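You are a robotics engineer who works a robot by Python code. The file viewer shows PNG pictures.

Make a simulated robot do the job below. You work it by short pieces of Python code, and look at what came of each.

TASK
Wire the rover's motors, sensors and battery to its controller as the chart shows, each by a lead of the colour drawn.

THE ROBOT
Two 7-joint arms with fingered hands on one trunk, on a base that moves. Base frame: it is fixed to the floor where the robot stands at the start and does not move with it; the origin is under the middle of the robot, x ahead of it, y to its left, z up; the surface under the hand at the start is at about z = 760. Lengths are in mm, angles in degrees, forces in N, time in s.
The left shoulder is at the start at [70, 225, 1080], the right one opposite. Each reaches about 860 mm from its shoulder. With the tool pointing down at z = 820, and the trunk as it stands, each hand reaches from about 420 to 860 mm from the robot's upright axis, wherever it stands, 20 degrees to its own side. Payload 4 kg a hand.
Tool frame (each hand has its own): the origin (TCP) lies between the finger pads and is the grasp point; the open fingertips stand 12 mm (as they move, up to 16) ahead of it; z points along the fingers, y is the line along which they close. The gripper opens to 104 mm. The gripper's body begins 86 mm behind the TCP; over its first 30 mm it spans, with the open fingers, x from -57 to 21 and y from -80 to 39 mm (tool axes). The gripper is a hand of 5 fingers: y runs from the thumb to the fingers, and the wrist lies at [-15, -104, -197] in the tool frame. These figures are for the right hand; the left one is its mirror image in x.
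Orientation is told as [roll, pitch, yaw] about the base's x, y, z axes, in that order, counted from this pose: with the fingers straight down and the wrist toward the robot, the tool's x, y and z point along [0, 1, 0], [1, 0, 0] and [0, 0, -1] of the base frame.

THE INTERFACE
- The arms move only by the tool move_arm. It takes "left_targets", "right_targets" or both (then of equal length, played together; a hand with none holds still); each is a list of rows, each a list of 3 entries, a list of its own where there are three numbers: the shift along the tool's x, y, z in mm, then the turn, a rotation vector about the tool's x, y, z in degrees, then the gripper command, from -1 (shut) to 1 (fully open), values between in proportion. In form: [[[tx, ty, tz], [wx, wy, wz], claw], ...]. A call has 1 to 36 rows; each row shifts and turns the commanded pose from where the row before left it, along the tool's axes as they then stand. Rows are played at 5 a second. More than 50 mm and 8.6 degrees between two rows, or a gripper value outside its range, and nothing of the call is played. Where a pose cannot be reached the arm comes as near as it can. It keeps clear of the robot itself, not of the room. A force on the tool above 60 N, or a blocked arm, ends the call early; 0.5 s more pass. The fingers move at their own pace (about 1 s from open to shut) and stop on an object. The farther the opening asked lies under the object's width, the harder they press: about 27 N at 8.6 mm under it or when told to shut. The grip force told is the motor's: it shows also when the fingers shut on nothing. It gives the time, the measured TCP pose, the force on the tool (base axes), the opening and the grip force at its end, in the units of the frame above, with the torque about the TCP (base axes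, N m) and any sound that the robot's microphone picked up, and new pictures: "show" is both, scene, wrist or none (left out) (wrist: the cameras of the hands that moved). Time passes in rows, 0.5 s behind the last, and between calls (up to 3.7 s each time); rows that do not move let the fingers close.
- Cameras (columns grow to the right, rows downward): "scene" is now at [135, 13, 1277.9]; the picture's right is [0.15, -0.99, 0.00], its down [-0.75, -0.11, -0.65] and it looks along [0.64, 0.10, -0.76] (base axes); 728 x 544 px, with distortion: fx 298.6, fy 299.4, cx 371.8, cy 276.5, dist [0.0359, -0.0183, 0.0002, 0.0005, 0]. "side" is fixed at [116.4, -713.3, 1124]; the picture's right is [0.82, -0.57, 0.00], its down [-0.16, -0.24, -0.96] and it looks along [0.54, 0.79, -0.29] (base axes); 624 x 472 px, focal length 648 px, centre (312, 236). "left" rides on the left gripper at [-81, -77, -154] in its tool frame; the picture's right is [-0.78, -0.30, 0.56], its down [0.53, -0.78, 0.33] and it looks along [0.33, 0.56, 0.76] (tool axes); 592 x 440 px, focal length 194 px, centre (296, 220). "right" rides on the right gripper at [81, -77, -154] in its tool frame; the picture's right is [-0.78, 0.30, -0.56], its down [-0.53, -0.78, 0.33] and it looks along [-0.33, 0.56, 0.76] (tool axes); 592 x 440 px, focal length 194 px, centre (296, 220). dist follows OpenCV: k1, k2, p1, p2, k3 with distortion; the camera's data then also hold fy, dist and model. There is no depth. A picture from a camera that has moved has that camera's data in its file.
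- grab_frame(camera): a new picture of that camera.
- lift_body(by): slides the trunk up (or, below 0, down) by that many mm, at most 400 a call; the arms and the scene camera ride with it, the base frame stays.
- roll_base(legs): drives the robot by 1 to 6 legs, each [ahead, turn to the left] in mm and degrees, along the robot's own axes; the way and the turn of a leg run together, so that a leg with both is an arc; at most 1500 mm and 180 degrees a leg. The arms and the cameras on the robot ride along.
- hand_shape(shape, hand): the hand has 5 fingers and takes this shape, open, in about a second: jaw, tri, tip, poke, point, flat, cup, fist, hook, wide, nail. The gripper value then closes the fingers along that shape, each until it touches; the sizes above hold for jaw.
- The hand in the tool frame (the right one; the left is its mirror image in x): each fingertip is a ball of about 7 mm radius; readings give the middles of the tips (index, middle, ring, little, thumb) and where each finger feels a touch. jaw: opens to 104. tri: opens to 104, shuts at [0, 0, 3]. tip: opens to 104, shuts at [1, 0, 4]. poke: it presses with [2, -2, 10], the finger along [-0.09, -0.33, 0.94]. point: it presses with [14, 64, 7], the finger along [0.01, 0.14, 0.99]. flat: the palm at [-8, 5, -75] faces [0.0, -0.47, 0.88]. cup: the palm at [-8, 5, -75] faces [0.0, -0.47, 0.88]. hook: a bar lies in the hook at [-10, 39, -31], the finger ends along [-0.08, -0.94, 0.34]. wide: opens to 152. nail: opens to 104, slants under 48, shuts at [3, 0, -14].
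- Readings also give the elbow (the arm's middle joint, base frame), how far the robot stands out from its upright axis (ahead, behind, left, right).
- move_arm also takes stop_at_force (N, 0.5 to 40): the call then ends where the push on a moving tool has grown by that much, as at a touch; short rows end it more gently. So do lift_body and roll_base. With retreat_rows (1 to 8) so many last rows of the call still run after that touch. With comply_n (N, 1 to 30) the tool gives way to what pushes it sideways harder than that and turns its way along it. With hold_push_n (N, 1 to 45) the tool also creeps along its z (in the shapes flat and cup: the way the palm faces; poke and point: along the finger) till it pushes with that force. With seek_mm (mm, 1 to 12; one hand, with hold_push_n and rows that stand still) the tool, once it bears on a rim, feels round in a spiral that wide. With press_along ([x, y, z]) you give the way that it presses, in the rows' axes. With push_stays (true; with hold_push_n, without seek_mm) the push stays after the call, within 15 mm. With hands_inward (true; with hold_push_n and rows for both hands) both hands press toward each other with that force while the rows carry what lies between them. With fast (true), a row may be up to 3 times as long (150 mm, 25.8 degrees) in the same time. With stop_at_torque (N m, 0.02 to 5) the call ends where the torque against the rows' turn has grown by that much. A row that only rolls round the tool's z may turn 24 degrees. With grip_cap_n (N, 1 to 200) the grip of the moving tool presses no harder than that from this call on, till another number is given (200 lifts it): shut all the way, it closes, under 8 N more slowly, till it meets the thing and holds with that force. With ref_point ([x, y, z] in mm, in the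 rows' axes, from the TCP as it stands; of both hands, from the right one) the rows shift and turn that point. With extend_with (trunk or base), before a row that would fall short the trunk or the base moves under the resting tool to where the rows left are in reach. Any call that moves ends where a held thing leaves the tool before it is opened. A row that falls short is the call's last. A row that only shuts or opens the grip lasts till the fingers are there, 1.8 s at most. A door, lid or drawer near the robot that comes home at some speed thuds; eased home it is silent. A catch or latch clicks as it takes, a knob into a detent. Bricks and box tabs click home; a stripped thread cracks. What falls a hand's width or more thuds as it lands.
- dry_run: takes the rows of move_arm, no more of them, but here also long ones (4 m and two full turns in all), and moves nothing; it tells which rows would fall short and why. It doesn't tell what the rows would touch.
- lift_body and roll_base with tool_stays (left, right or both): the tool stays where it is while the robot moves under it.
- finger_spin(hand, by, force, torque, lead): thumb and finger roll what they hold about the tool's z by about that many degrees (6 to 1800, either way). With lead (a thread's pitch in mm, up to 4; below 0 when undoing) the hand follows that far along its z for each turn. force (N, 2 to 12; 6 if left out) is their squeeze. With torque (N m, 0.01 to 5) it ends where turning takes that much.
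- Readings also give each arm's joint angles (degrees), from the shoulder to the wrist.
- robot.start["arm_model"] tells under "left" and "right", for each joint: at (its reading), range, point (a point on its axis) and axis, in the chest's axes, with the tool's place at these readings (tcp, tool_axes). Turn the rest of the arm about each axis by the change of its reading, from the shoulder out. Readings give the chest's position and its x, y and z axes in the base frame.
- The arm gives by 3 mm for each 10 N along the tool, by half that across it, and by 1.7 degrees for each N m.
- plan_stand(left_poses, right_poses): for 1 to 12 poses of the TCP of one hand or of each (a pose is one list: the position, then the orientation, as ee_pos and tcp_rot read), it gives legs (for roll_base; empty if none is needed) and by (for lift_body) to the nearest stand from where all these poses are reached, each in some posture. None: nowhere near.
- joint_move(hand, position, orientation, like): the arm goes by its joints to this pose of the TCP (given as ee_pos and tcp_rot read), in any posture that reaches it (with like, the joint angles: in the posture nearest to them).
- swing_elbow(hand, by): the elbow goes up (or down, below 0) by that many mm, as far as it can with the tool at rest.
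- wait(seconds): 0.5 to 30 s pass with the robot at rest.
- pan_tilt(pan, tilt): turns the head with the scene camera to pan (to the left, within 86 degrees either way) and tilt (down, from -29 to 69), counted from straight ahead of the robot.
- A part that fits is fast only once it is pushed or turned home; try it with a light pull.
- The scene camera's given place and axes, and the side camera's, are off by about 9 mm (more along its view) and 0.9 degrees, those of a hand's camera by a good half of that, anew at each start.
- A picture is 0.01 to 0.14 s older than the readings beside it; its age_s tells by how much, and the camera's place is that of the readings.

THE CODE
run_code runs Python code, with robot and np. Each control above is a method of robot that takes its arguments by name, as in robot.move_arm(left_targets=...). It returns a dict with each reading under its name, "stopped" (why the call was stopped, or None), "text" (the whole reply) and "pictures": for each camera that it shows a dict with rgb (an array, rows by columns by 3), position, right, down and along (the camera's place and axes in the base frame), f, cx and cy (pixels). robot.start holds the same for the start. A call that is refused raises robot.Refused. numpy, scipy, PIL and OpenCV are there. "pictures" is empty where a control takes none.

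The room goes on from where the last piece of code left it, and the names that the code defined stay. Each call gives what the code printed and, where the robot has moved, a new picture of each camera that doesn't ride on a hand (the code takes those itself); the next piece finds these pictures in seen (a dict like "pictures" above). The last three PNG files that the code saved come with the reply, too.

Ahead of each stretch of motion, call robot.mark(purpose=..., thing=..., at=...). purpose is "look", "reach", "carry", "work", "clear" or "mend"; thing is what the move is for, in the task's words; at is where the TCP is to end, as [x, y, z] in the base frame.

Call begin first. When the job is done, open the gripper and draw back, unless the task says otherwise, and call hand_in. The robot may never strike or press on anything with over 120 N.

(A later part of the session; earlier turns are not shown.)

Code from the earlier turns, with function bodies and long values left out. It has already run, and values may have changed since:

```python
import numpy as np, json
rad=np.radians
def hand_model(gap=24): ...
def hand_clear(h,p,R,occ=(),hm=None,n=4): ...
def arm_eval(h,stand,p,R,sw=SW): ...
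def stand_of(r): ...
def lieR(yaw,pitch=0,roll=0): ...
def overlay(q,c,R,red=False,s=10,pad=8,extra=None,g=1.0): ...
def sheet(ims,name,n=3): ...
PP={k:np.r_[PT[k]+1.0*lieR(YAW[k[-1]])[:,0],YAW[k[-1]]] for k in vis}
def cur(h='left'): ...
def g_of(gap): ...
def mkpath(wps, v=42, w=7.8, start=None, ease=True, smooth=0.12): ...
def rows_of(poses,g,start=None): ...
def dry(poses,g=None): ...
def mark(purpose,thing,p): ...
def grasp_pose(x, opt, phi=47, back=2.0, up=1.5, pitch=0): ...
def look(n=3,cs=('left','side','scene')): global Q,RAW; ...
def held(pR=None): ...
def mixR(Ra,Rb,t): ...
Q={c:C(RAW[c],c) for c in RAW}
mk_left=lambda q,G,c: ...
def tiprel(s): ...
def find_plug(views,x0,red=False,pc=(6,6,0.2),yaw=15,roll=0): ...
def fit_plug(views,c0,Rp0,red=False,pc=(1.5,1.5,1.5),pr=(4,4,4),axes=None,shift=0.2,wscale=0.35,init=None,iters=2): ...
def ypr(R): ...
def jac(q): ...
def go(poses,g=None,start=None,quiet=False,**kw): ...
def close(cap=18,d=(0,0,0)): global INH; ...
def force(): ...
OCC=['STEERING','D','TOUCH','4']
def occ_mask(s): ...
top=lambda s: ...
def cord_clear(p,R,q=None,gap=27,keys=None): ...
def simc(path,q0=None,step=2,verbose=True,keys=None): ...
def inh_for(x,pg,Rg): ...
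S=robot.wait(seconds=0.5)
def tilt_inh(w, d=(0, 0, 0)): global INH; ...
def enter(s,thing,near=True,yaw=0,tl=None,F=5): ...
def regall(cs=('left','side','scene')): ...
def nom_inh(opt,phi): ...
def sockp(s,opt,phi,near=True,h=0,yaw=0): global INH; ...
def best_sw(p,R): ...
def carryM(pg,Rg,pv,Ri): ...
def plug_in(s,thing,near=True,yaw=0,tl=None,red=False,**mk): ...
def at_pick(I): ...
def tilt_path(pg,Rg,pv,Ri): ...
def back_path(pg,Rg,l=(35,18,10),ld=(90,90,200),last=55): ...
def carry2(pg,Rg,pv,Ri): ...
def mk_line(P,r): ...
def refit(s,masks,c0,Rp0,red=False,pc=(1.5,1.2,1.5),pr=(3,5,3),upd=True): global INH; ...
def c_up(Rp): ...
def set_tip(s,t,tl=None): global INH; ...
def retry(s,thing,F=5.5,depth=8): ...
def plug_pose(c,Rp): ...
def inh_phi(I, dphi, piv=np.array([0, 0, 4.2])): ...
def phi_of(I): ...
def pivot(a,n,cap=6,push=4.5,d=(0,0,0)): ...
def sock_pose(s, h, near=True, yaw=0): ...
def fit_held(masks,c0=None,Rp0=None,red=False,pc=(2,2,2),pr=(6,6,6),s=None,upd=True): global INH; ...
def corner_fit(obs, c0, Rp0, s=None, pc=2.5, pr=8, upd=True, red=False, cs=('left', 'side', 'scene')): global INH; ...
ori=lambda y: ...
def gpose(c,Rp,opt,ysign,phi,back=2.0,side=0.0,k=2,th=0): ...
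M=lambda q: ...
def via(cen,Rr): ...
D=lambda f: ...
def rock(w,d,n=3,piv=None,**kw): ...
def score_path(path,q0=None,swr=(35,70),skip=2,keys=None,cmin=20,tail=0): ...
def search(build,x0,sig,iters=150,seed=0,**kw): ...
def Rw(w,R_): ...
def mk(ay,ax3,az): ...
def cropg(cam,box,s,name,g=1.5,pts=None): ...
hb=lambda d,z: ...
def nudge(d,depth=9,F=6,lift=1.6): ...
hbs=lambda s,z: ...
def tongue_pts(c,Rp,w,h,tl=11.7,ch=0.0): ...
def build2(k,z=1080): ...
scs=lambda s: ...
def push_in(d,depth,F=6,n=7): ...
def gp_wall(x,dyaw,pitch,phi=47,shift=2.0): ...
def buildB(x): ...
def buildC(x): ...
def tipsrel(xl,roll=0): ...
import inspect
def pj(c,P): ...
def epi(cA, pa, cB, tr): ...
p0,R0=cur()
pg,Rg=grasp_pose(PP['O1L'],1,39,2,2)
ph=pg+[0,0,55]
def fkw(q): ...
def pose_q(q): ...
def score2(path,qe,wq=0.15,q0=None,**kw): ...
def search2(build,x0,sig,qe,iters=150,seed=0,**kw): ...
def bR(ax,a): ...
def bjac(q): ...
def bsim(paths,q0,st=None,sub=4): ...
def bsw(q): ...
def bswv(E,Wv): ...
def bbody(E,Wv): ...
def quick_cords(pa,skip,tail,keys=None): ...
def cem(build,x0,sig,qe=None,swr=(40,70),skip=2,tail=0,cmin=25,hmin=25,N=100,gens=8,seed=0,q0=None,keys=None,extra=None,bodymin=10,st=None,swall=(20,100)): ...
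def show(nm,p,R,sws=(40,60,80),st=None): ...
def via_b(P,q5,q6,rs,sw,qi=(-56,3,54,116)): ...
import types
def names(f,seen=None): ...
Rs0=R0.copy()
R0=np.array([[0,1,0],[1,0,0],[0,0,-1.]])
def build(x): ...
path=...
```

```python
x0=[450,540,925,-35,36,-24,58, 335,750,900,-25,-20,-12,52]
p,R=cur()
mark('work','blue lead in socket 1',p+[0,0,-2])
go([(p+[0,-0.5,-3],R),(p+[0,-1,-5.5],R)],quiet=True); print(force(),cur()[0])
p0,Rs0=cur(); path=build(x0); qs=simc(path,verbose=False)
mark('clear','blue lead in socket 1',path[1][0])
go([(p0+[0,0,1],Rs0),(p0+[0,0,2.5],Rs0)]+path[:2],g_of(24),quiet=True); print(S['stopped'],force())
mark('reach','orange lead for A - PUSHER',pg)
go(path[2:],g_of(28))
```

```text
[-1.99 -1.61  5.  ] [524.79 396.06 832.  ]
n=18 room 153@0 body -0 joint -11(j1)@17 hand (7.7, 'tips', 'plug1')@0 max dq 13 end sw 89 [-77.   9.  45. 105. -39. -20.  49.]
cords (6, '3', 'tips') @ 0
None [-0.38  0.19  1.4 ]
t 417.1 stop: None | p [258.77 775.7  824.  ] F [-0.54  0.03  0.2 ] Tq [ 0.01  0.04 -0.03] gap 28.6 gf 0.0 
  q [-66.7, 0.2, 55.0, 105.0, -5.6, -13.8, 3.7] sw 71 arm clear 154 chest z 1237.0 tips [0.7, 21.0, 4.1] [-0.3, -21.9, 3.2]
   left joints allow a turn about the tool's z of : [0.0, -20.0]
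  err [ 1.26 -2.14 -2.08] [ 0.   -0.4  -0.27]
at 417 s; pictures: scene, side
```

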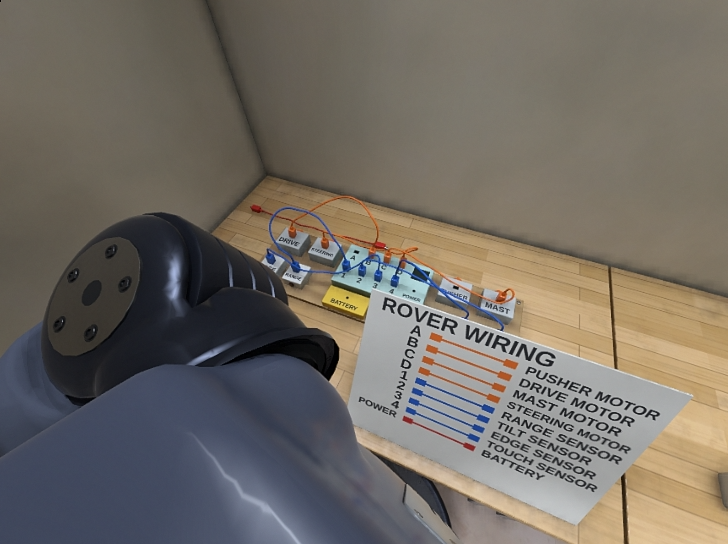

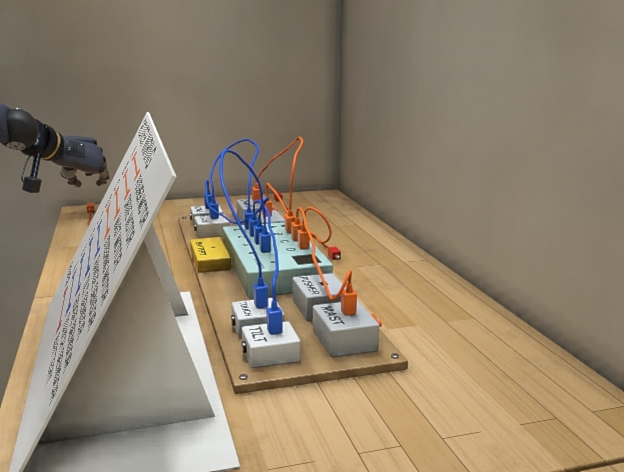

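```python
look(3); 
cropg('left',(0,0,592,440),2,'c.png',1.0)
print(pj('left',[PP['O1L'][:3]]),pj('side',[PP['O1L'][:3]]))
cropg('side',(70,150,130,240),10,'b.png',1.0,pts=pj('side',[PP['O1L'][:3]]))
```

```text
[[348.06 249.11]] [[ 91.04 207.71]]
at 417 s; pictures: c.png, b.png
```

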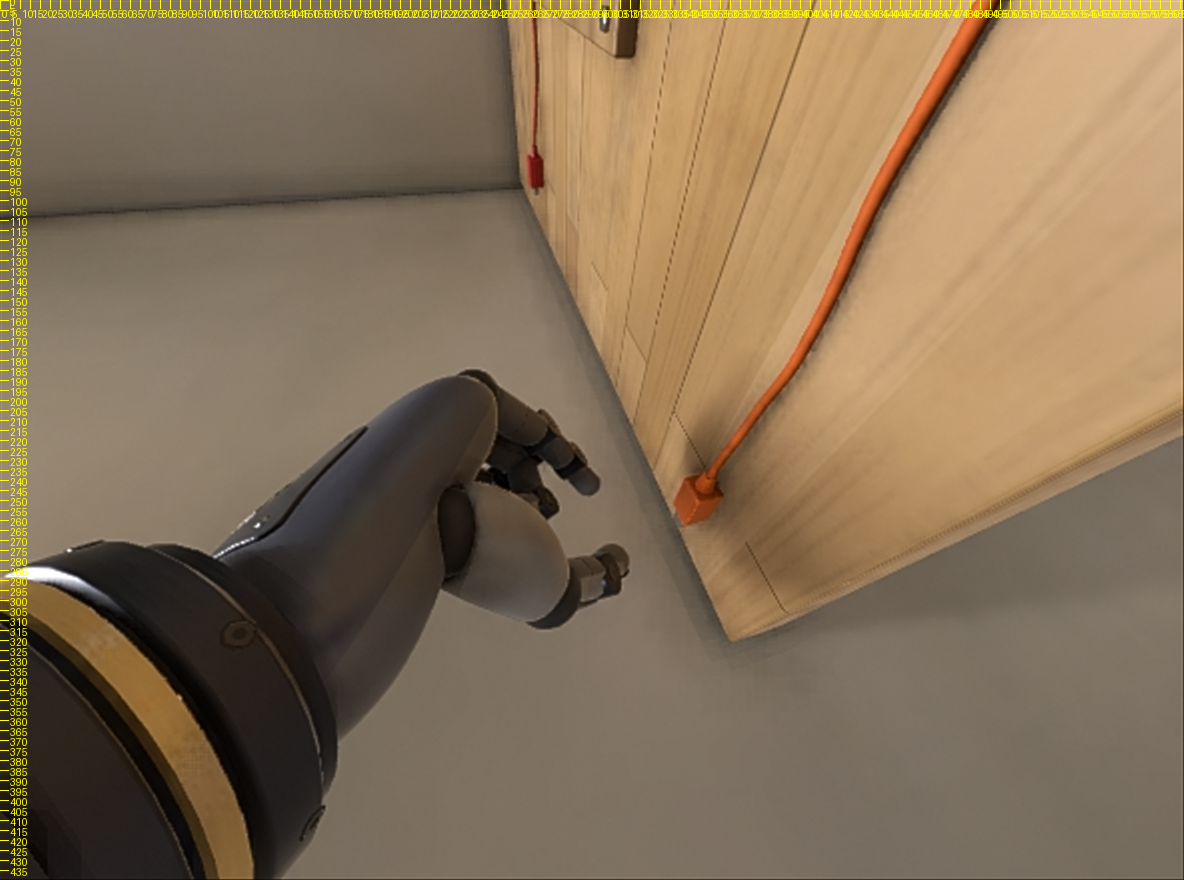

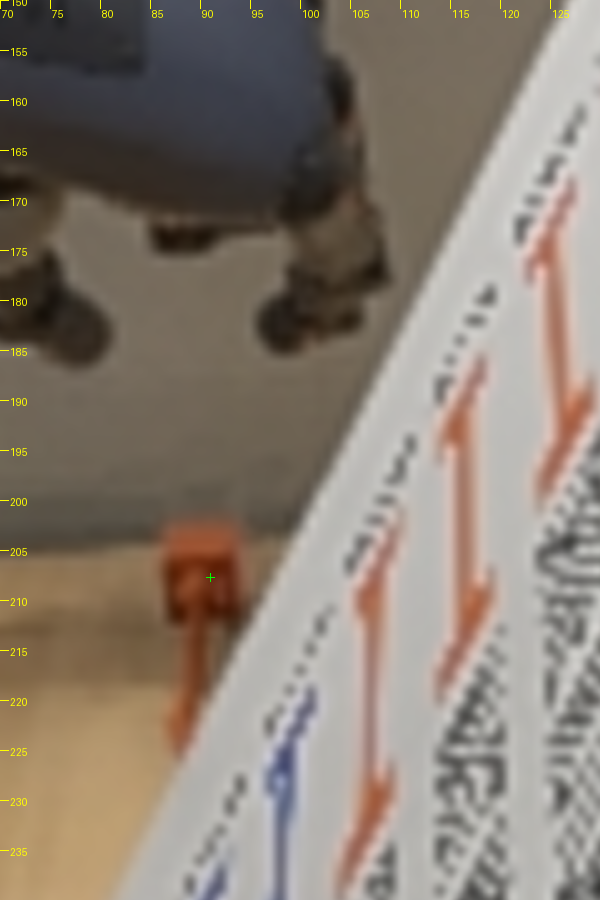

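```python
import linecache
def grep(pat,n=4,ctx=3):
    out=[]
    for k,v in linecache.cache.items():
        if isinstance(k,str) and k.startswith('code') and len(v)>2:
            L=v[2]
            for i,l in enumerate(L):
                if pat in l and 'grep' not in l: out.append((int(''.join(ch for ch in k if ch.isdigit()) or 0),''.join(L[max(0,i-ctx):i+ctx+1])))
    for k,t in sorted(out)[-n:]: print('---',k); print(t)
grep('find_plug(',4,4)
```

```text
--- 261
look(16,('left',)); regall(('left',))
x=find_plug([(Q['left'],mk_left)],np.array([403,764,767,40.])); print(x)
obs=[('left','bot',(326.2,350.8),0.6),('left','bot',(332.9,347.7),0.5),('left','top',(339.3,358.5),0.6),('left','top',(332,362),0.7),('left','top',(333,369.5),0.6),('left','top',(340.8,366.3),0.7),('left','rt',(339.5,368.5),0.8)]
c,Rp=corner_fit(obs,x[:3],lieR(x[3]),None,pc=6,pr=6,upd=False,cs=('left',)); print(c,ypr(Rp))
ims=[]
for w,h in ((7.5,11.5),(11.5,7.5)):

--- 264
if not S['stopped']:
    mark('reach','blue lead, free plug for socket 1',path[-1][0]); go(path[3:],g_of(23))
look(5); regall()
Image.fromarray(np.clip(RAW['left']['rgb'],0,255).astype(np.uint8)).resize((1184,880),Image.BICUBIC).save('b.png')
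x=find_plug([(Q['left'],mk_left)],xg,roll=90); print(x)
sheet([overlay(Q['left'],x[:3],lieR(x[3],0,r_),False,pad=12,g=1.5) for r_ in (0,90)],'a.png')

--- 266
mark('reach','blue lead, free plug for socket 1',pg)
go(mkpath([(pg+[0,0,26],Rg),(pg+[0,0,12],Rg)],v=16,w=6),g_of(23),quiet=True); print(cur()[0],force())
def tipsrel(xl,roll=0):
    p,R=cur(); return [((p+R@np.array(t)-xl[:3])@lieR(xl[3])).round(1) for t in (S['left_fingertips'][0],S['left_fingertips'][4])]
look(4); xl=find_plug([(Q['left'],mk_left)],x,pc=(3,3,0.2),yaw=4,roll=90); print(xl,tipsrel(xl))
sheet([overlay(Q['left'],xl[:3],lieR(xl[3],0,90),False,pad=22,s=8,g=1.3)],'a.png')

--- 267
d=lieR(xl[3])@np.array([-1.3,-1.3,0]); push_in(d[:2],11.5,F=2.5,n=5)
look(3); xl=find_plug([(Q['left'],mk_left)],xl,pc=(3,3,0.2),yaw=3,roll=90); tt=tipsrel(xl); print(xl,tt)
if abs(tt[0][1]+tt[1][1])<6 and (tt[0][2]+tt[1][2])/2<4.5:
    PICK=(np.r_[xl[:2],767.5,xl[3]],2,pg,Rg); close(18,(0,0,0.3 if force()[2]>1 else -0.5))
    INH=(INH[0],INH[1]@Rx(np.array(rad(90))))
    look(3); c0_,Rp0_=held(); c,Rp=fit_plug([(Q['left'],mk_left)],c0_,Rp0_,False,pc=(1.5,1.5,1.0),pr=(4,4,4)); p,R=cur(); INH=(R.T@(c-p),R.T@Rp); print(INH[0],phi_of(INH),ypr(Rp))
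at 417 s; pictures: none, as the robot has not moved
```

```python
x=find_plug([(Q['left'],mk_left)],PP['O1L']); print(x)
im1=overlay(Q['left'],x[:3],lieR(x[3]),False,pad=12,g=1.0)
pg,Rg=grasp_pose(x,1,39,2,2.2)
mark('reach','orange lead for A - PUSHER',pg)
go(mkpath([(pg+[0,0,26],Rg),(pg+[0,0,12],Rg)],v=16,w=6),g_of(26),quiet=True); print(cur()[0]-pg,force(),S['left_joint angles'])
look(4,('left',)); xl=find_plug([(Q['left'],mk_left)],x,pc=(3,3,0.2),yaw=4); print(xl,tipsrel(xl))
sheet([im1,overlay(Q['left'],xl[:3],lieR(xl[3]),False,pad=22,s=8,g=1.0)],'a.png')
```

```text
[257.19 782.43 767.22  90.63]
[-0.05  1.   11.31] [0.16 0.16 0.1 ] [-60.4, -0.1, 54.8, 98.2, -8.9, -11.5, 2.0]
[257.37 782.42 767.35  91.28] [array([ -0.6, -19.6,  12.7]), array([-1. , 20.3, 13.7])]
at 418 s; pictures: scene, side, a.png
```

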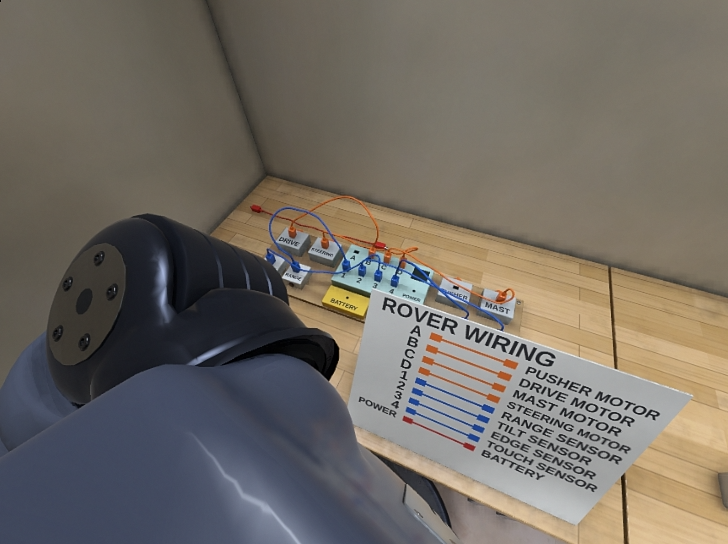

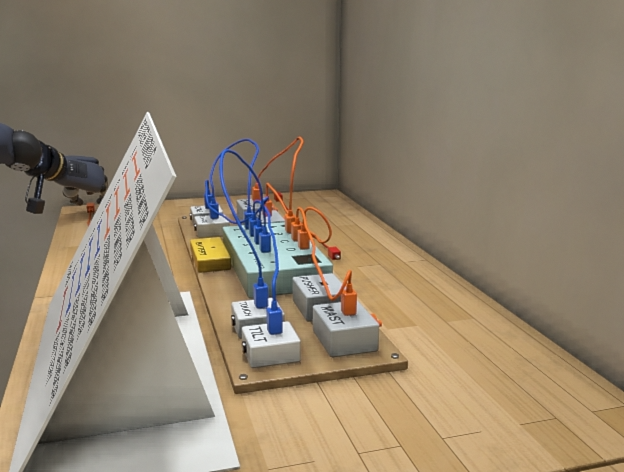

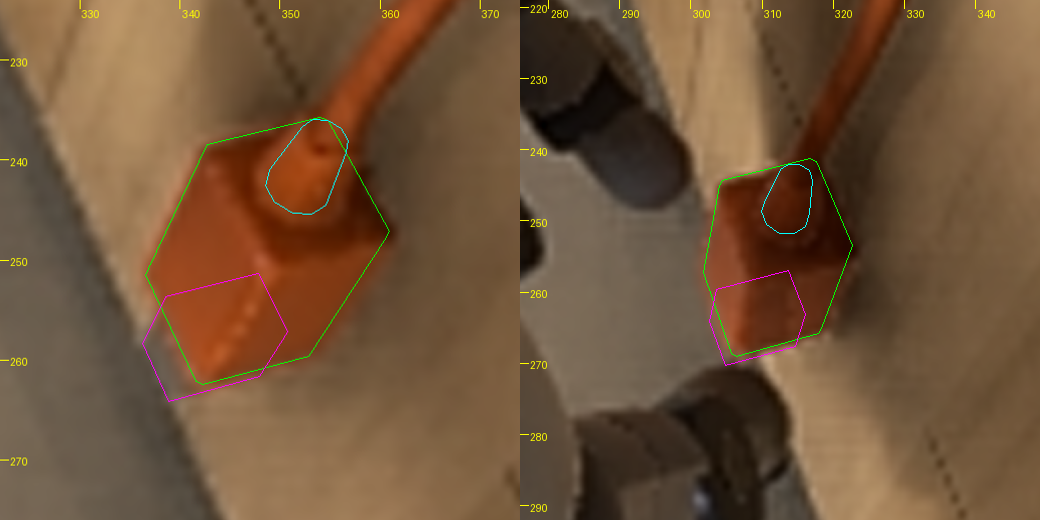

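```python
d=lieR(xl[3])@np.array([-1.2,-0.3,0]); push_in(d[:2],11.5,F=2.5,n=5)
look(3,('left',)); xl=find_plug([(Q['left'],mk_left)],xl,pc=(3,3,0.2),yaw=3); tt=tipsrel(xl); print(xl,tt)
if abs(tt[0][1]+tt[1][1])<6 and (tt[0][2]+tt[1][2])/2<4.5:
    PICK=(np.r_[xl[:2],767.5,xl[3]],1,pg,Rg); close(18,(0,0,0.3 if force()[2]>1 else -0.5))
    look(3,('left',)); c0_,Rp0_=held(); c,Rp=fit_plug([(Q['left'],mk_left)],c0_,Rp0_,False,pc=(1.5,1.5,1.0),pr=(4,4,4)); p,R=cur(); INH=(R.T@(c-p),R.T@Rp); print(INH[0],phi_of(INH),ypr(Rp))
    sheet([overlay(Q['left'],c,Rp,False,pad=22,s=8,g=1.3)],'a.png')
```

```text
t 419.8 stop: None | p [258.29 778.07 773.4 ] F [-0.09 -0.35 -0.1 ] Tq [ 0.01 -0.02  0.  ] gap 25.9 gf 0.1 
  q [-58.5, -0.3, 54.8, 96.4, -10.0, -10.5, 1.4] sw 63 arm clear 104 chest z 1237.0 tips [-0.1, 19.8, 4.1] [0.1, -20.1, 3.0]
   left joints allow a turn about the tool's z of : [10.0, -20.0]
  err [0.78 0.4  2.1 ] [0. 0. 0.]
[259.33 787.21 767.33  89.93] [array([ -5.7, -18.7,   3.3]), array([-7.1, 21.2,  4.3])]
t 421.3 stop: None | p [257.47 779.58 772.5 ] F [-0.25 -0.51  1.4 ] Tq [ 0.02 -0.03  0.01] gap 10.4 gf 18.0 
  q [-58.5, -0.3, 54.9, 96.2, -10.1, -10.3, 1.4] sw 63 arm clear 104 chest z 1237.0 tips [-0.7, 10.8, 4.0] [0.6, -14.0, 3.0]
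   left_mean force : [0.38, 0.13, 1.17]
   left_touch : [[-0.3, 6.7, 3.8], None, None, None, [-0.1, -8.7, 3.3]]
   right_mean force : [-0.02, 0.12, -0.01]
   left joints allow a turn about the tool's z of : [10.0, -20.0]
  err [-0.82  1.52 -0.4 ] [ 0.  -0.1 -0. ]
in hand [ 1.72 -1.3   8.41]
[-1.21 -0.11  7.56] 41.38911678454769 [91.95 -2.09  0.97]
at 421 s; pictures: scene, side, a.png
```

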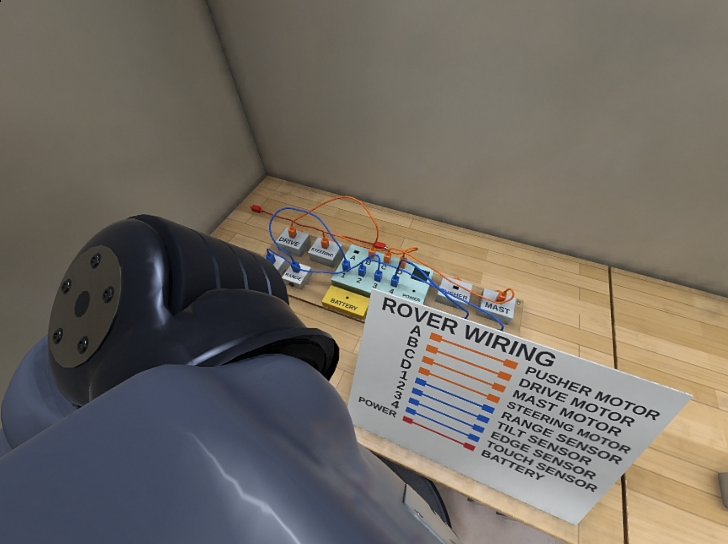

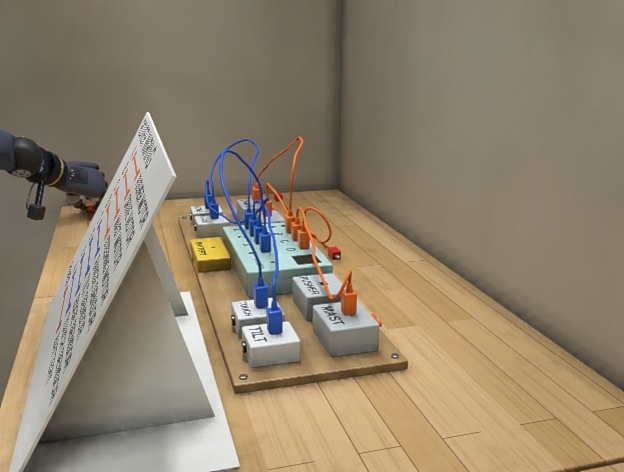

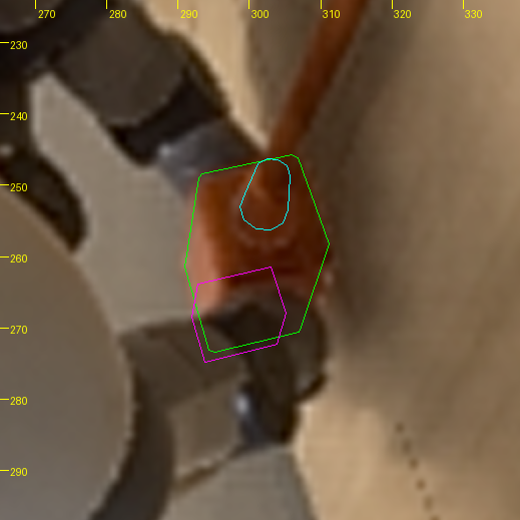

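```python
INH=(np.array([-1.2,-1.0,6.3]),nom_inh(1,40)[1]); print(phi_of(INH))
pA,RA=sock_pose('A',0,True); print(pA)
for du,h in ((0,0),(0,14),(-13,18),(-13,26),(-15,40),(-20,55),(-25,70),(-30,85),(-30,100),(-30,120),(-30,140),(-50,70),(-50,100),(-50,130)):
    p=pA+[du,0,h]; print(du,h,hand_clear('left',p,RA,OCC,hand_model(14),2),cord_clear(p,RA,None,14)[:4])
```

```text
40.0
[588.65 398.57 829.95]
0 0 [(4.8, 'curled', 'plugSTEERING'), (8.7, 'tips', 'ctl')] [(-16, '1', 'palm'), (-1, 'D', 'curled'), (11, 'B', 'palm'), (49, '3', 'tips')]
0 14 [(13.5, 'curled', 'plugSTEERING'), (22.7, 'tips', 'ctl')] [(-17, '1', 'palm'), (-5, 'D', 'curled'), (5, 'B', 'palm'), (45, '3', 'tips')]
-13 18 [(12.8, 'curled', 'plugSTEERING'), (19.5, 'tips', 'plug1')] [(-16, '1', 'fingers'), (-6, 'D', 'tips'), (10, 'B', 'palm'), (35, '3', 'tips')]
-13 26 [(18.7, 'curled', 'plugSTEERING'), (22.5, 'tips', 'plug1')] [(-15, '1', 'palm'), (-8, 'D', 'curled'), (7, 'B', 'palm'), (35, '3', 'tips')]
-15 40 [(27.7, 'tips', 'plug1'), (30.4, 'curled', 'plugSTEERING')] [(-14, '1', 'palm'), (1, 'D', 'curled'), (2, 'B', 'palm'), (36, '3', 'tips')]
-20 55 [(34.9, 'tips', 'plug1'), (43.7, 'curled', 'plugSTEERING')] [(-14, '1', 'palm'), (2, 'B', 'palm'), (15, 'D', 'curled'), (40, '3', 'tips')]
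-25 70 [(45.9, 'tips', 'plug1'), (57.4, 'curled', 'plugSTEERING')] [(-6, '1', 'curled'), (12, 'B', 'palm'), (29, 'D', 'curled'), (49, '3', 'tips')]
-30 85 [(58.9, 'tips', 'plug1'), (71.0, 'tips', 'plugB')] [(-6, '1', 'curled'), (23, 'B', 'curled'), (43, 'D', 'curled'), (60, '2', 'tips')]
-30 100 [(73.7, 'tips', 'plug1'), (83.8, 'tips', 'plugB')] [(6, '1', 'curled'), (23, 'B', 'curled'), (58, 'D', 'curled'), (71, '2', 'tips')]
-30 120 [(93.4, 'tips', 'plug1'), (101.8, 'tips', 'plugB')] [(24, '1', 'curled'), (26, 'B', 'curled'), (78, 'D', 'curled'), (86, '2', 'tips')]
-30 140 [(113.3, 'tips', 'plug1'), (120.4, 'tips', 'plug2')] [(37, 'B', 'curled'), (43, '1', 'curled'), (98, 'D', 'curled'), (103, '2', 'tips')]
-50 70 [(42.5, 'tips', 'plug1'), (56.0, 'fingers', 'plug1')] [(-12, '1', 'palm'), (31, 'D', 'curled'), (34, 'B', 'palm'), (49, '2', 'tips')]
-50 100 [(72.5, 'tips', 'plug1'), (82.9, 'tips', 'plug2')] [(3, '1', 'curled'), (43, 'B', 'curled'), (60, 'D', 'curled'), (69, '2', 'tips')]
-50 130 [(102.5, 'tips', 'plug1'), (110.3, 'tips', 'plug2')] [(31, '1', 'curled'), (48, 'B', 'curled'), (90, 'D', 'curled'), (93, '2', 'tips')]
at 421 s; pictures: none, as the robot has not moved
```

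```python
def reach(p,R,dz=0,sws=np.arange(10,131,10.)):
    st2=list(stand_of(S)); st2[3]=1237+dz; o=arm_eval('left',tuple(st2),p,R,rad(sws))
    if o is None: return 'out'
    Q_,jm,d,b=o; ok=[i for i in range(len(sws)) if d[i]>5 and b[i]>0 and jm[i,0]>4]
    if not ok: return '-'
    i=ok[len(ok)//2]; return f'{sws[ok[0]]:.0f}-{sws[ok[-1]]:.0f} {Q_[i,0,4:].round().astype(int).tolist()}'
for (u,v) in ((310,380),(340,450),(350,520)):
    for yaw in (-100,-125,-150,-175):
        s=f'{u,v,yaw}: '
        for opt in (1,2):
            pg_,Rg_=grasp_pose(np.array([u,v,767,yaw]),opt,48,2,2)
            s+=f'| opt{opt} {hand_clear("left",pg_,Rg_,OCC,None,2)[1][0]:.0f} '+' / '.join(reach(pg_,Rg_,dz) for dz in (0,100))
        print(s)
```

```text
(310, 380, -100): | opt1 18 110-120 [129, -61, 161] / 40-130 [104, -78, 163]| opt2 11 40-60 [97, -59, -38] / 40-130 [137, -34, -70]
(310, 380, -125): | opt1 10 70-120 [104, -84, 165] / 60-130 [101, -79, 157]| opt2 11 10-70 [91, -82, -45] / 10-100 [108, -62, -62]
(310, 380, -150): | opt1 -3 80-120 [94, -92, 161] / 70-130 [89, -86, 153]| opt2 11 20-100 [102, -79, -54] / 10-110 [102, -75, -68]
(310, 380, -175): | opt1 4 90-120 [88, -90, 157] / 80-130 [83, -85, 150]| opt2 11 40-130 [118, -69, -68] / 20-120 [102, -80, -75]
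(340, 450, -100): | opt1 10 70-130 [115, -85, 160] / 50-130 [104, -87, 152]| opt2 11 10-70 [95, -74, -39] / 10-130 [116, -56, -59]
(340, 450, -125): | opt1 11 80-120 [103, -91, 153] / 60-130 [100, -87, 145]| opt2 11 10-80 [101, -82, -50] / 10-100 [111, -72, -67]
(340, 450, -150): | opt1 10 90-120 [97, -89, 147] / 70-130 [86, -90, 140]| opt2 9 30-110 [112, -82, -63] / 10-110 [103, -84, -76]
(340, 450, -175): | opt1 -4 90-120 [82, -93, 144] / 70-130 [70, -94, 137]| opt2 9 50-130 [120, -81, -77] / 30-130 [111, -84, -87]
(350, 520, -100): | opt1 32 80-130 [121, -87, 146] / 60-130 [110, -90, 139]| opt2 11 10-70 [98, -81, -44] / 10-90 [109, -71, -62]
(350, 520, -125): | opt1 10 80-130 [107, -90, 140] / 60-130 [96, -91, 133]| opt2 11 20-90 [111, -84, -59] / 10-100 [111, -82, -76]
(350, 520, -150): | opt1 6 90-120 [92, -92, 136] / 70-130 [81, -92, 129]| opt2 3 40-120 [121, -86, -75] / 10-120 [111, -90, -89]
(350, 520, -175): | opt1 10 90-120 [76, -94, 133] / 70-130 [64, -93, 126]| opt2 2 60-130 [128, -86, -89] / 30-130 [108, -93, -100]
at 421 s; pictures: none, as the robot has not moved
```

```python
p0,Rs0=cur()
def build(x,end=True):
    w=[(p0+[2,-3,25],Rs0),(np.array(x[0:3]),Rw(x[3:6],mixR(Rs0,RA,0.25))),(np.array(x[6:9]),Rw(x[9:12],mixR(Rs0,RA,0.8))),(pA+[-36,6,125],RA)]
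    if end: w+=[(pA+[-25,0,70],RA),(pA+[-15,0,40],RA)]
    return mkpath(w,start=(p0,Rs0),v=40)
xs=cem(lambda x:build(x,False),[340,720,880,0,0,0,490,540,1000,0,0,0],[20,20,20,6,6,6]*2,np.array([0,0,0,0,84.,0,0]),swr=(42,62),skip=2,cmin=22,N=80,gens=7,swall=(35,75),bodymin=5)
path=build(xs); qs=simc(path,step=2)
```

```text
19.0 {'n': 16, 'jm': 4, 'sw': 41, 'swr': (41, 67), 'room': 126, 'body': 18, 'cord': 26, 'hand': 46, 'dq': 12, 'q': [-38.0, 37.0, 52.0, 115.0, 82.0, -60.0, 18.0]} [ 329.  722.  822.   14.   -7.   11.  528.  555. 1000.    2.   11.   15.]
n=19 room 126@0 body 17 joint 4(j1)@0 hand (23.7, 'tips', 'plug1')@18 max dq 12 end sw 40 [-32.  34.  40. 103.  80. -53.   8.]
cords (-14, '1', 'palm') @ 18
  0 [259. 777. 795.] sw 67 [-62.   0.  55. 100.  -8. -13.   2.] (32.3, 'fingers', 'table') (217, '3', 'palm')
  2 [313. 735. 817.] sw 54 [-57.  -0.  55. 111.  -4. -27.   6.] (55.6, 'fingers', 'table') (156, '3', 'palm')
  4 [370. 693. 850.] sw 53 [-59.  10.  56. 120.  12. -45.  10.] (91.2, 'fingers', 'table') (115, '1', 'palm')
  6 [427. 657. 903.] sw 55 [-61.  24.  64. 122.  35. -61.  15.] (96.2, 'tips', 'plugEDGE') (85, '1', 'fingers')
  8 [479. 621. 958.] sw 51 [-59.  36.  73. 118.  56. -72.  19.] (116.1, 'tips', 'plugEDGE') (57, '1', 'tips')
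  10 [517. 580. 994.] sw 47 [-55.  44.  75. 112.  70. -79.  25.] (142.7, 'tips', 'plugDRIVE') (51, '1', 'tips')
  12 [536. 519. 996.] sw 45 [-49.  44.  70. 113.  77. -76.  28.] (146.2, 'tips', 'plugSTEERING') (45, '1', 'tips')
  14 [546. 430. 974.] sw 43 [-42.  40.  58. 118.  79. -65.  26.] (121.6, 'tips', 'plug1') (43, '1', 'curled')
  16 [558. 400. 926.] sw 41 [-37.  36.  48. 112.  81. -57.  15.] (68.9, 'tips', 'plug1') (2, '1', 'curled')
  18 [574. 399. 870.] sw 40 [-32.  34.  40. 103.  80. -53.   8.] (23.7, 'tips', 'plug1') (-14, '1', 'palm')
  18 [574. 399. 870.] sw 40 [-32.  34.  40. 103.  80. -53.   8.] (23.7, 'tips', 'plug1') (-14, '1', 'palm')
at 421 s; pictures: none, as the robot has not moved
```

```python
dry(path,-1)
mark('carry','orange lead to socket A',pA)
go(path,-1,grip_cap_n=20,stop_at_force=None) if False else go(path,-1,grip_cap_n=20)
look(4); regall()
cropg('left',(0,0,592,440),2,'c.png',1.1)
cropg('side',(170,110,330,270),6,'a.png',1.2)
cropg('scene',(230,170,420,340),5,'b.png',1.2)
```

```text
every row is in reach
t 425.7 stop: None | p [574.06 395.66 866.8 ] F [0.32 0.   0.9 ] Tq [0.03 0.03 0.01] gap 8.5 gf 20.1 
  q [-21.6, 24.6, 46.1, 103.2, 71.5, -66.4, 4.2] sw 22 arm clear 139 chest z 1237.4 tips [-1.7, 11.0, 4.2] [2.2, -12.6, 2.2]
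   left_touch : [[-0.7, 7.2, 4.0], None, None, None, [0.2, -9.1, 2.4]]
   left joints allow a turn about the tool's z of : [170.0, -170.0]
  err [ 0.41 -2.9  -3.15] [ 0.2   0.2  -0.11]
no sockets
at 426 s; pictures: scene, side, c.png, a.png, b.png
```

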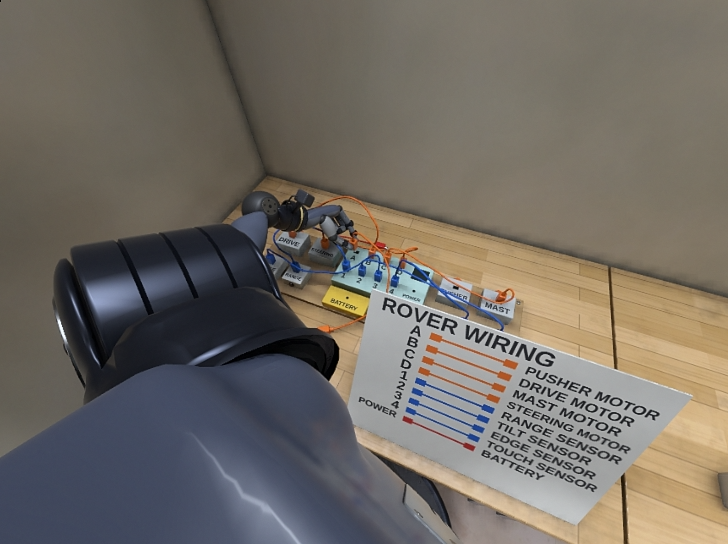

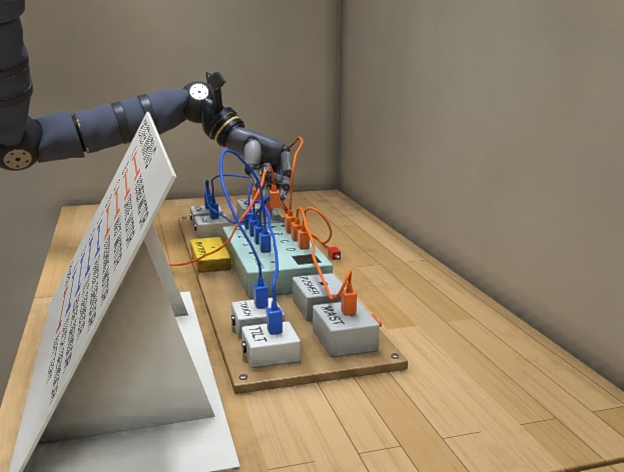

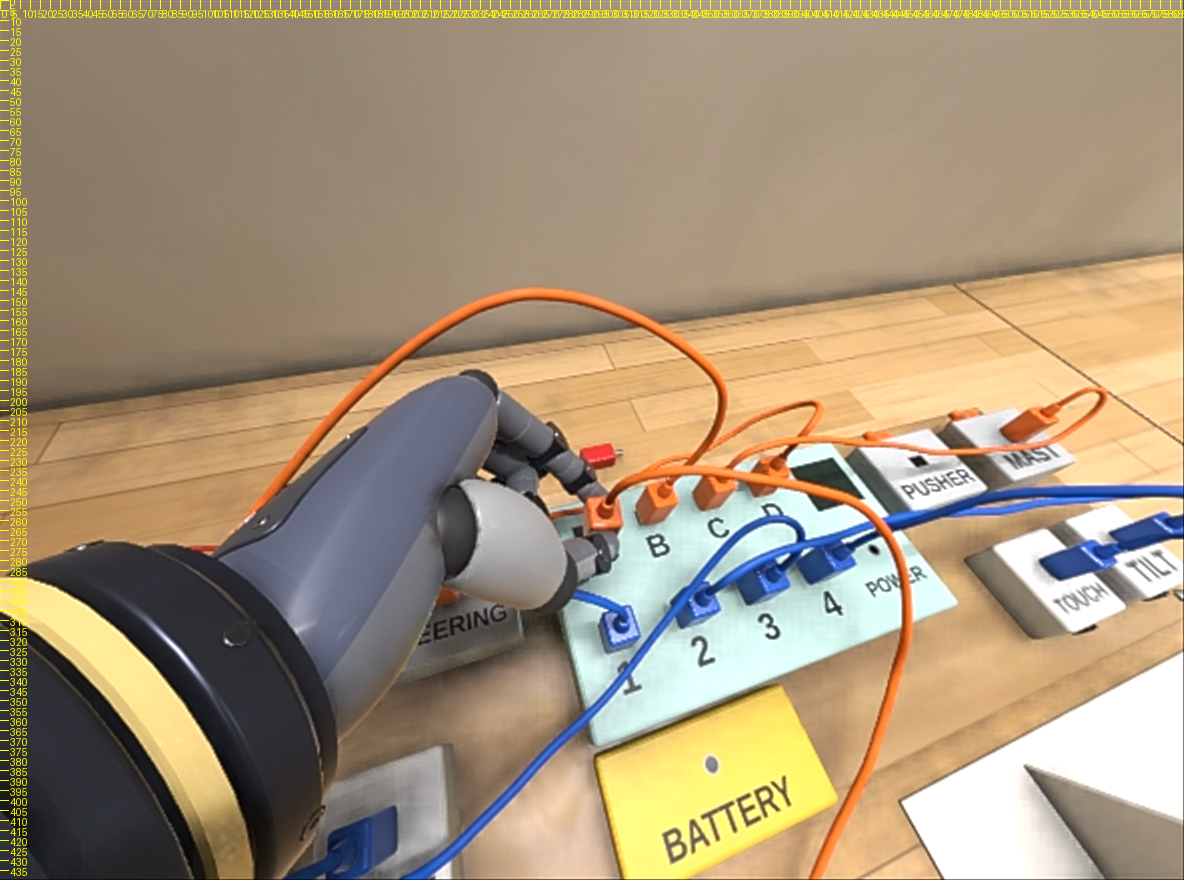

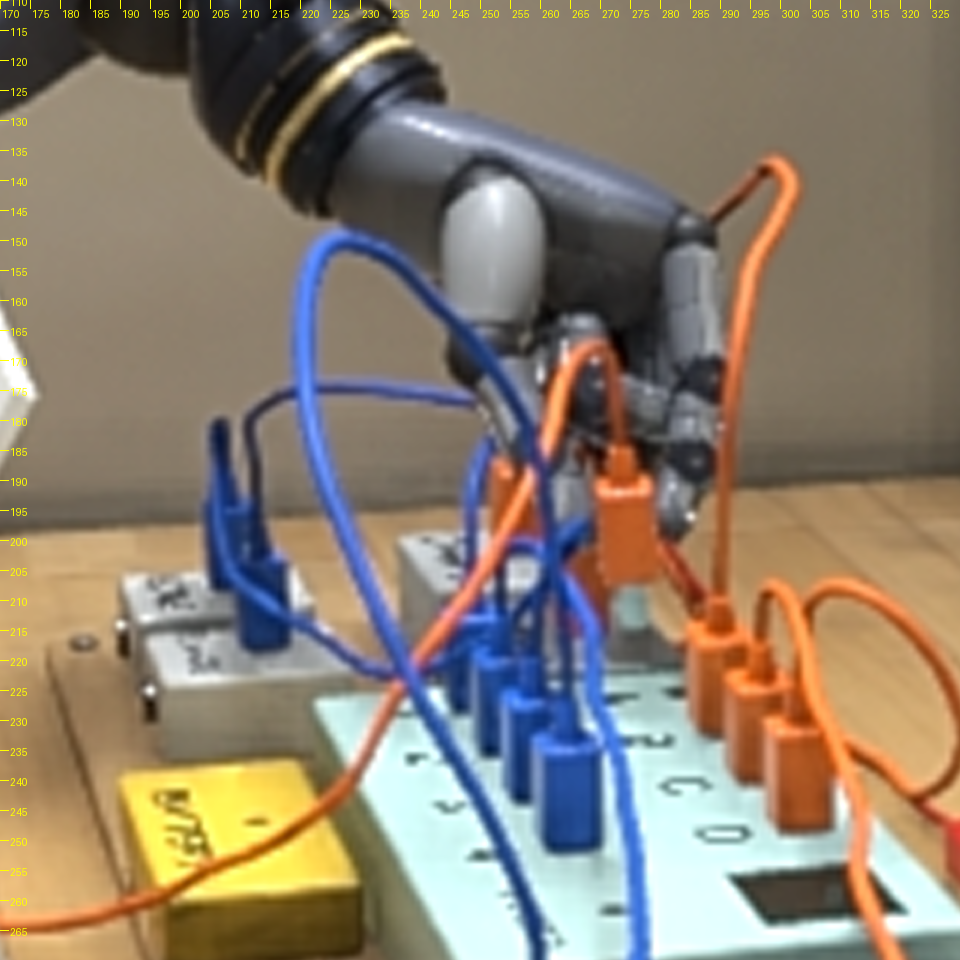

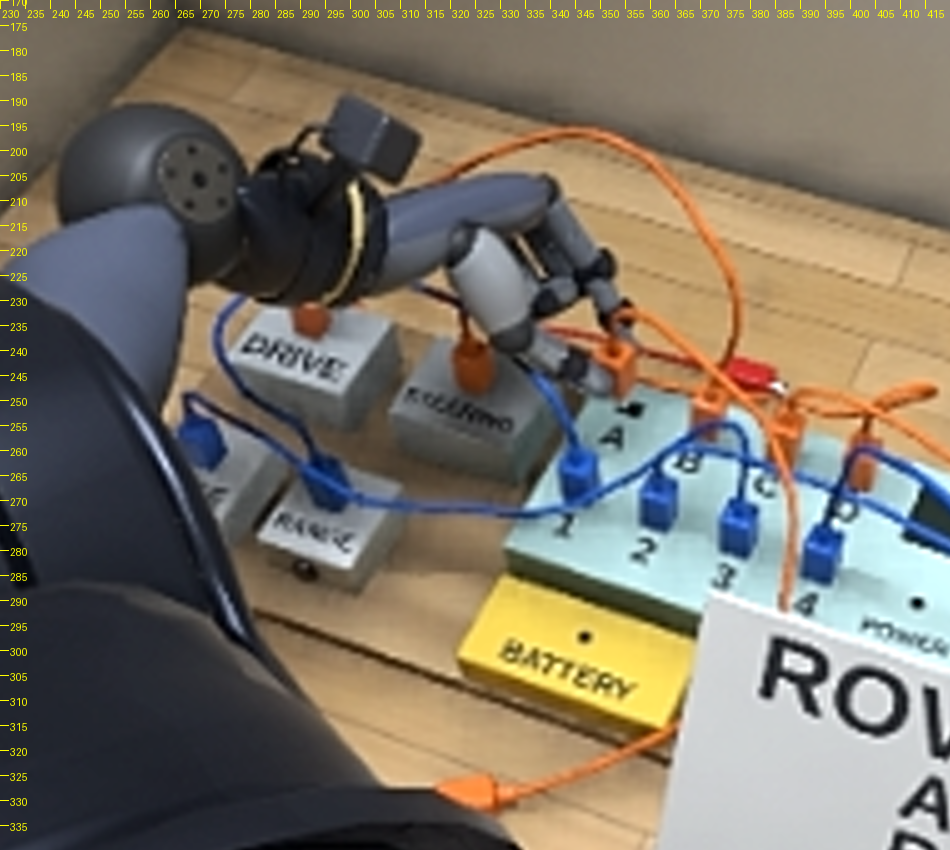

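```python
grep('measure_held(',1,2)
c,Rp=held(); print(tiprel('A'))
cropg('side',(262,178,298,228),18,'a.png',1.1,pts=pj('side',scs('A')))
cropg('left',(280,240,320,280),22,'b.png',1.1,pts=pj('left',scs('A')))
cropg('scene',(342,228,368,258),28,'c.png',1.1,pts=pj('scene',scs('A')))
```

```text
--- 253
qs=simc(pathC,verbose=False,keys=['B','D'])
go(pathC)
look(5); measure_held('RANGE',cs=('left','side'))
Image.fromarray(np.clip(RAW['left']['rgb'],0,255).astype(np.uint8)).resize((1184,880),Image.BICUBIC).save('c.png')

[-14.7   -2.8   25.33]
at 426 s; pictures: a.png, b.png, c.png
```

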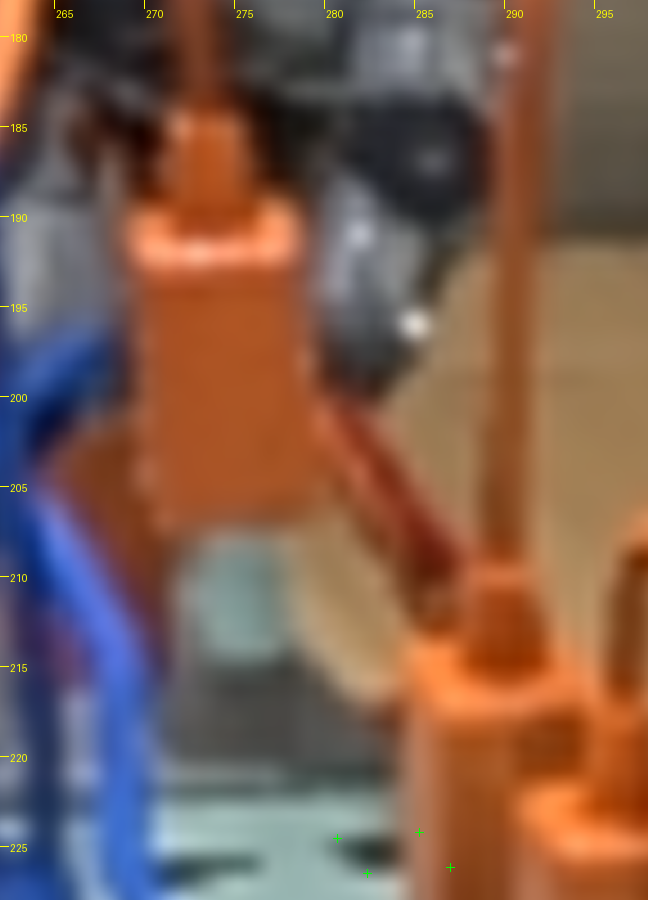

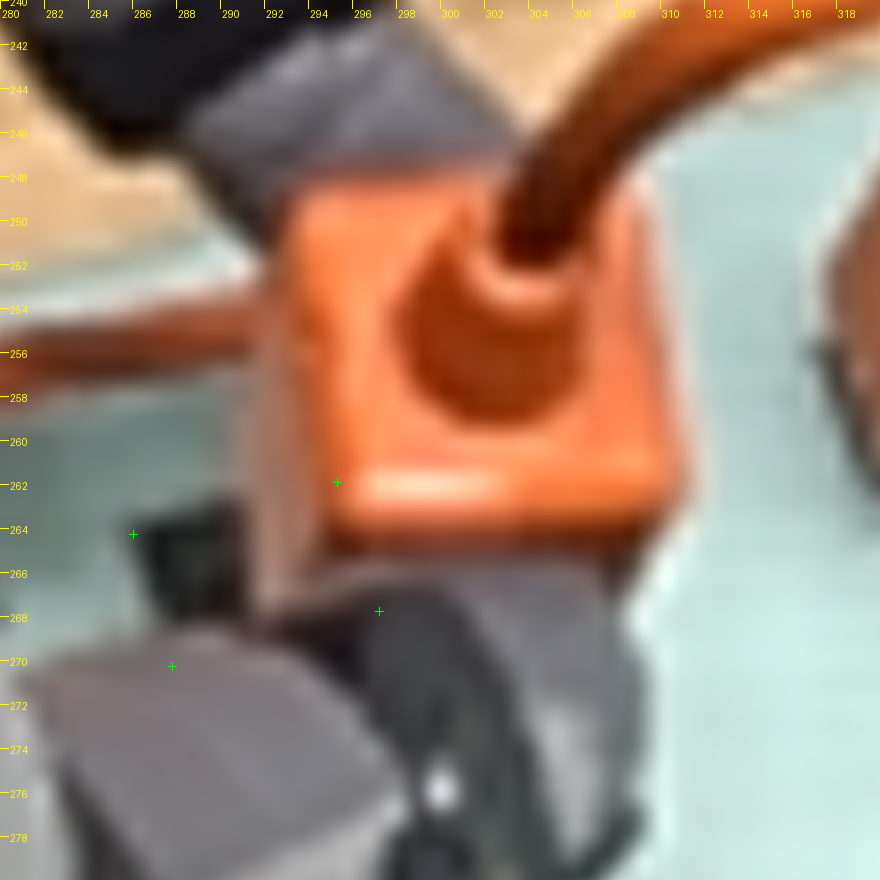

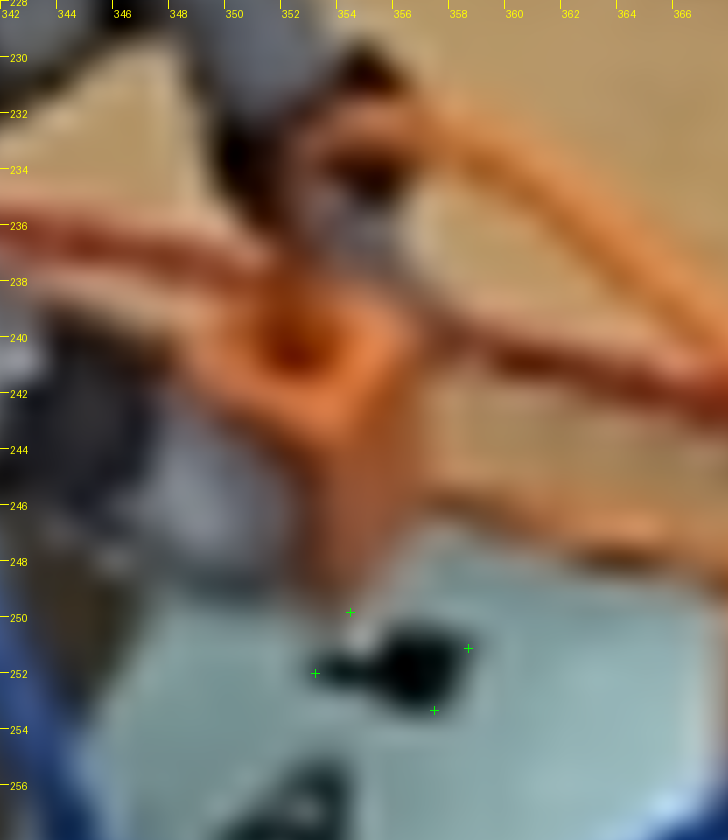

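```python
obs=[('left','top',(292.6,248.2),0.5),('left','top',(309.2,246.9),0.7),('left','top',(311.7,263.3),0.5),('left','top',(294.3,264.6),0.5),('left','rt',(304,250.8),0.6),('left','rb',(302.4,255),0.5),
('side','top',(270,192.5),0.5),('side','top',(278.8,192),0.5),('side','top',(269,189.8),0.7),('side','bot',(271,207.6),0.5),('side','bot',(279.8,207),0.6),('side','rt',(273.4,184.5),0.5),('side','tipc',(275.3,214),0.6),
('scene','top',(348.3,241),0.6),('scene','top',(354,244),0.6),('scene','top',(357.3,239.8),0.6)]
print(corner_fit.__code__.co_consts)
try: r=corner_fit(obs,*held(),'A',upd=False,pr=10,pc=4)
except Exception as e:
    print(e); obs=[o for o in obs if o[1]!='tipc']; r=corner_fit(obs,*held(),'A',upd=False,pr=10,pc=4)
```

```text
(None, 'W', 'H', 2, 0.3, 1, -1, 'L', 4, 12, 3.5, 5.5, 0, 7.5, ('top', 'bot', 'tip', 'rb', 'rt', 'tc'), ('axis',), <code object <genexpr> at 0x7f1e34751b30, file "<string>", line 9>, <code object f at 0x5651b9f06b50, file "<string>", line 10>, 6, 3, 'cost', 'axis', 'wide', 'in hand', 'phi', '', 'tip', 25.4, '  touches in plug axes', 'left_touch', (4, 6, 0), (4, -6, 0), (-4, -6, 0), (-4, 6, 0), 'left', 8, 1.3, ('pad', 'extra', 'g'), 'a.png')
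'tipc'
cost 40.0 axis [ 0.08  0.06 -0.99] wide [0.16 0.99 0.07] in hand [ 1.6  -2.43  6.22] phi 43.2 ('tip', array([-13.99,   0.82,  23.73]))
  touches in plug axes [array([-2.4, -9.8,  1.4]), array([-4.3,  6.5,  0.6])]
at 426 s; pictures: a.png
```

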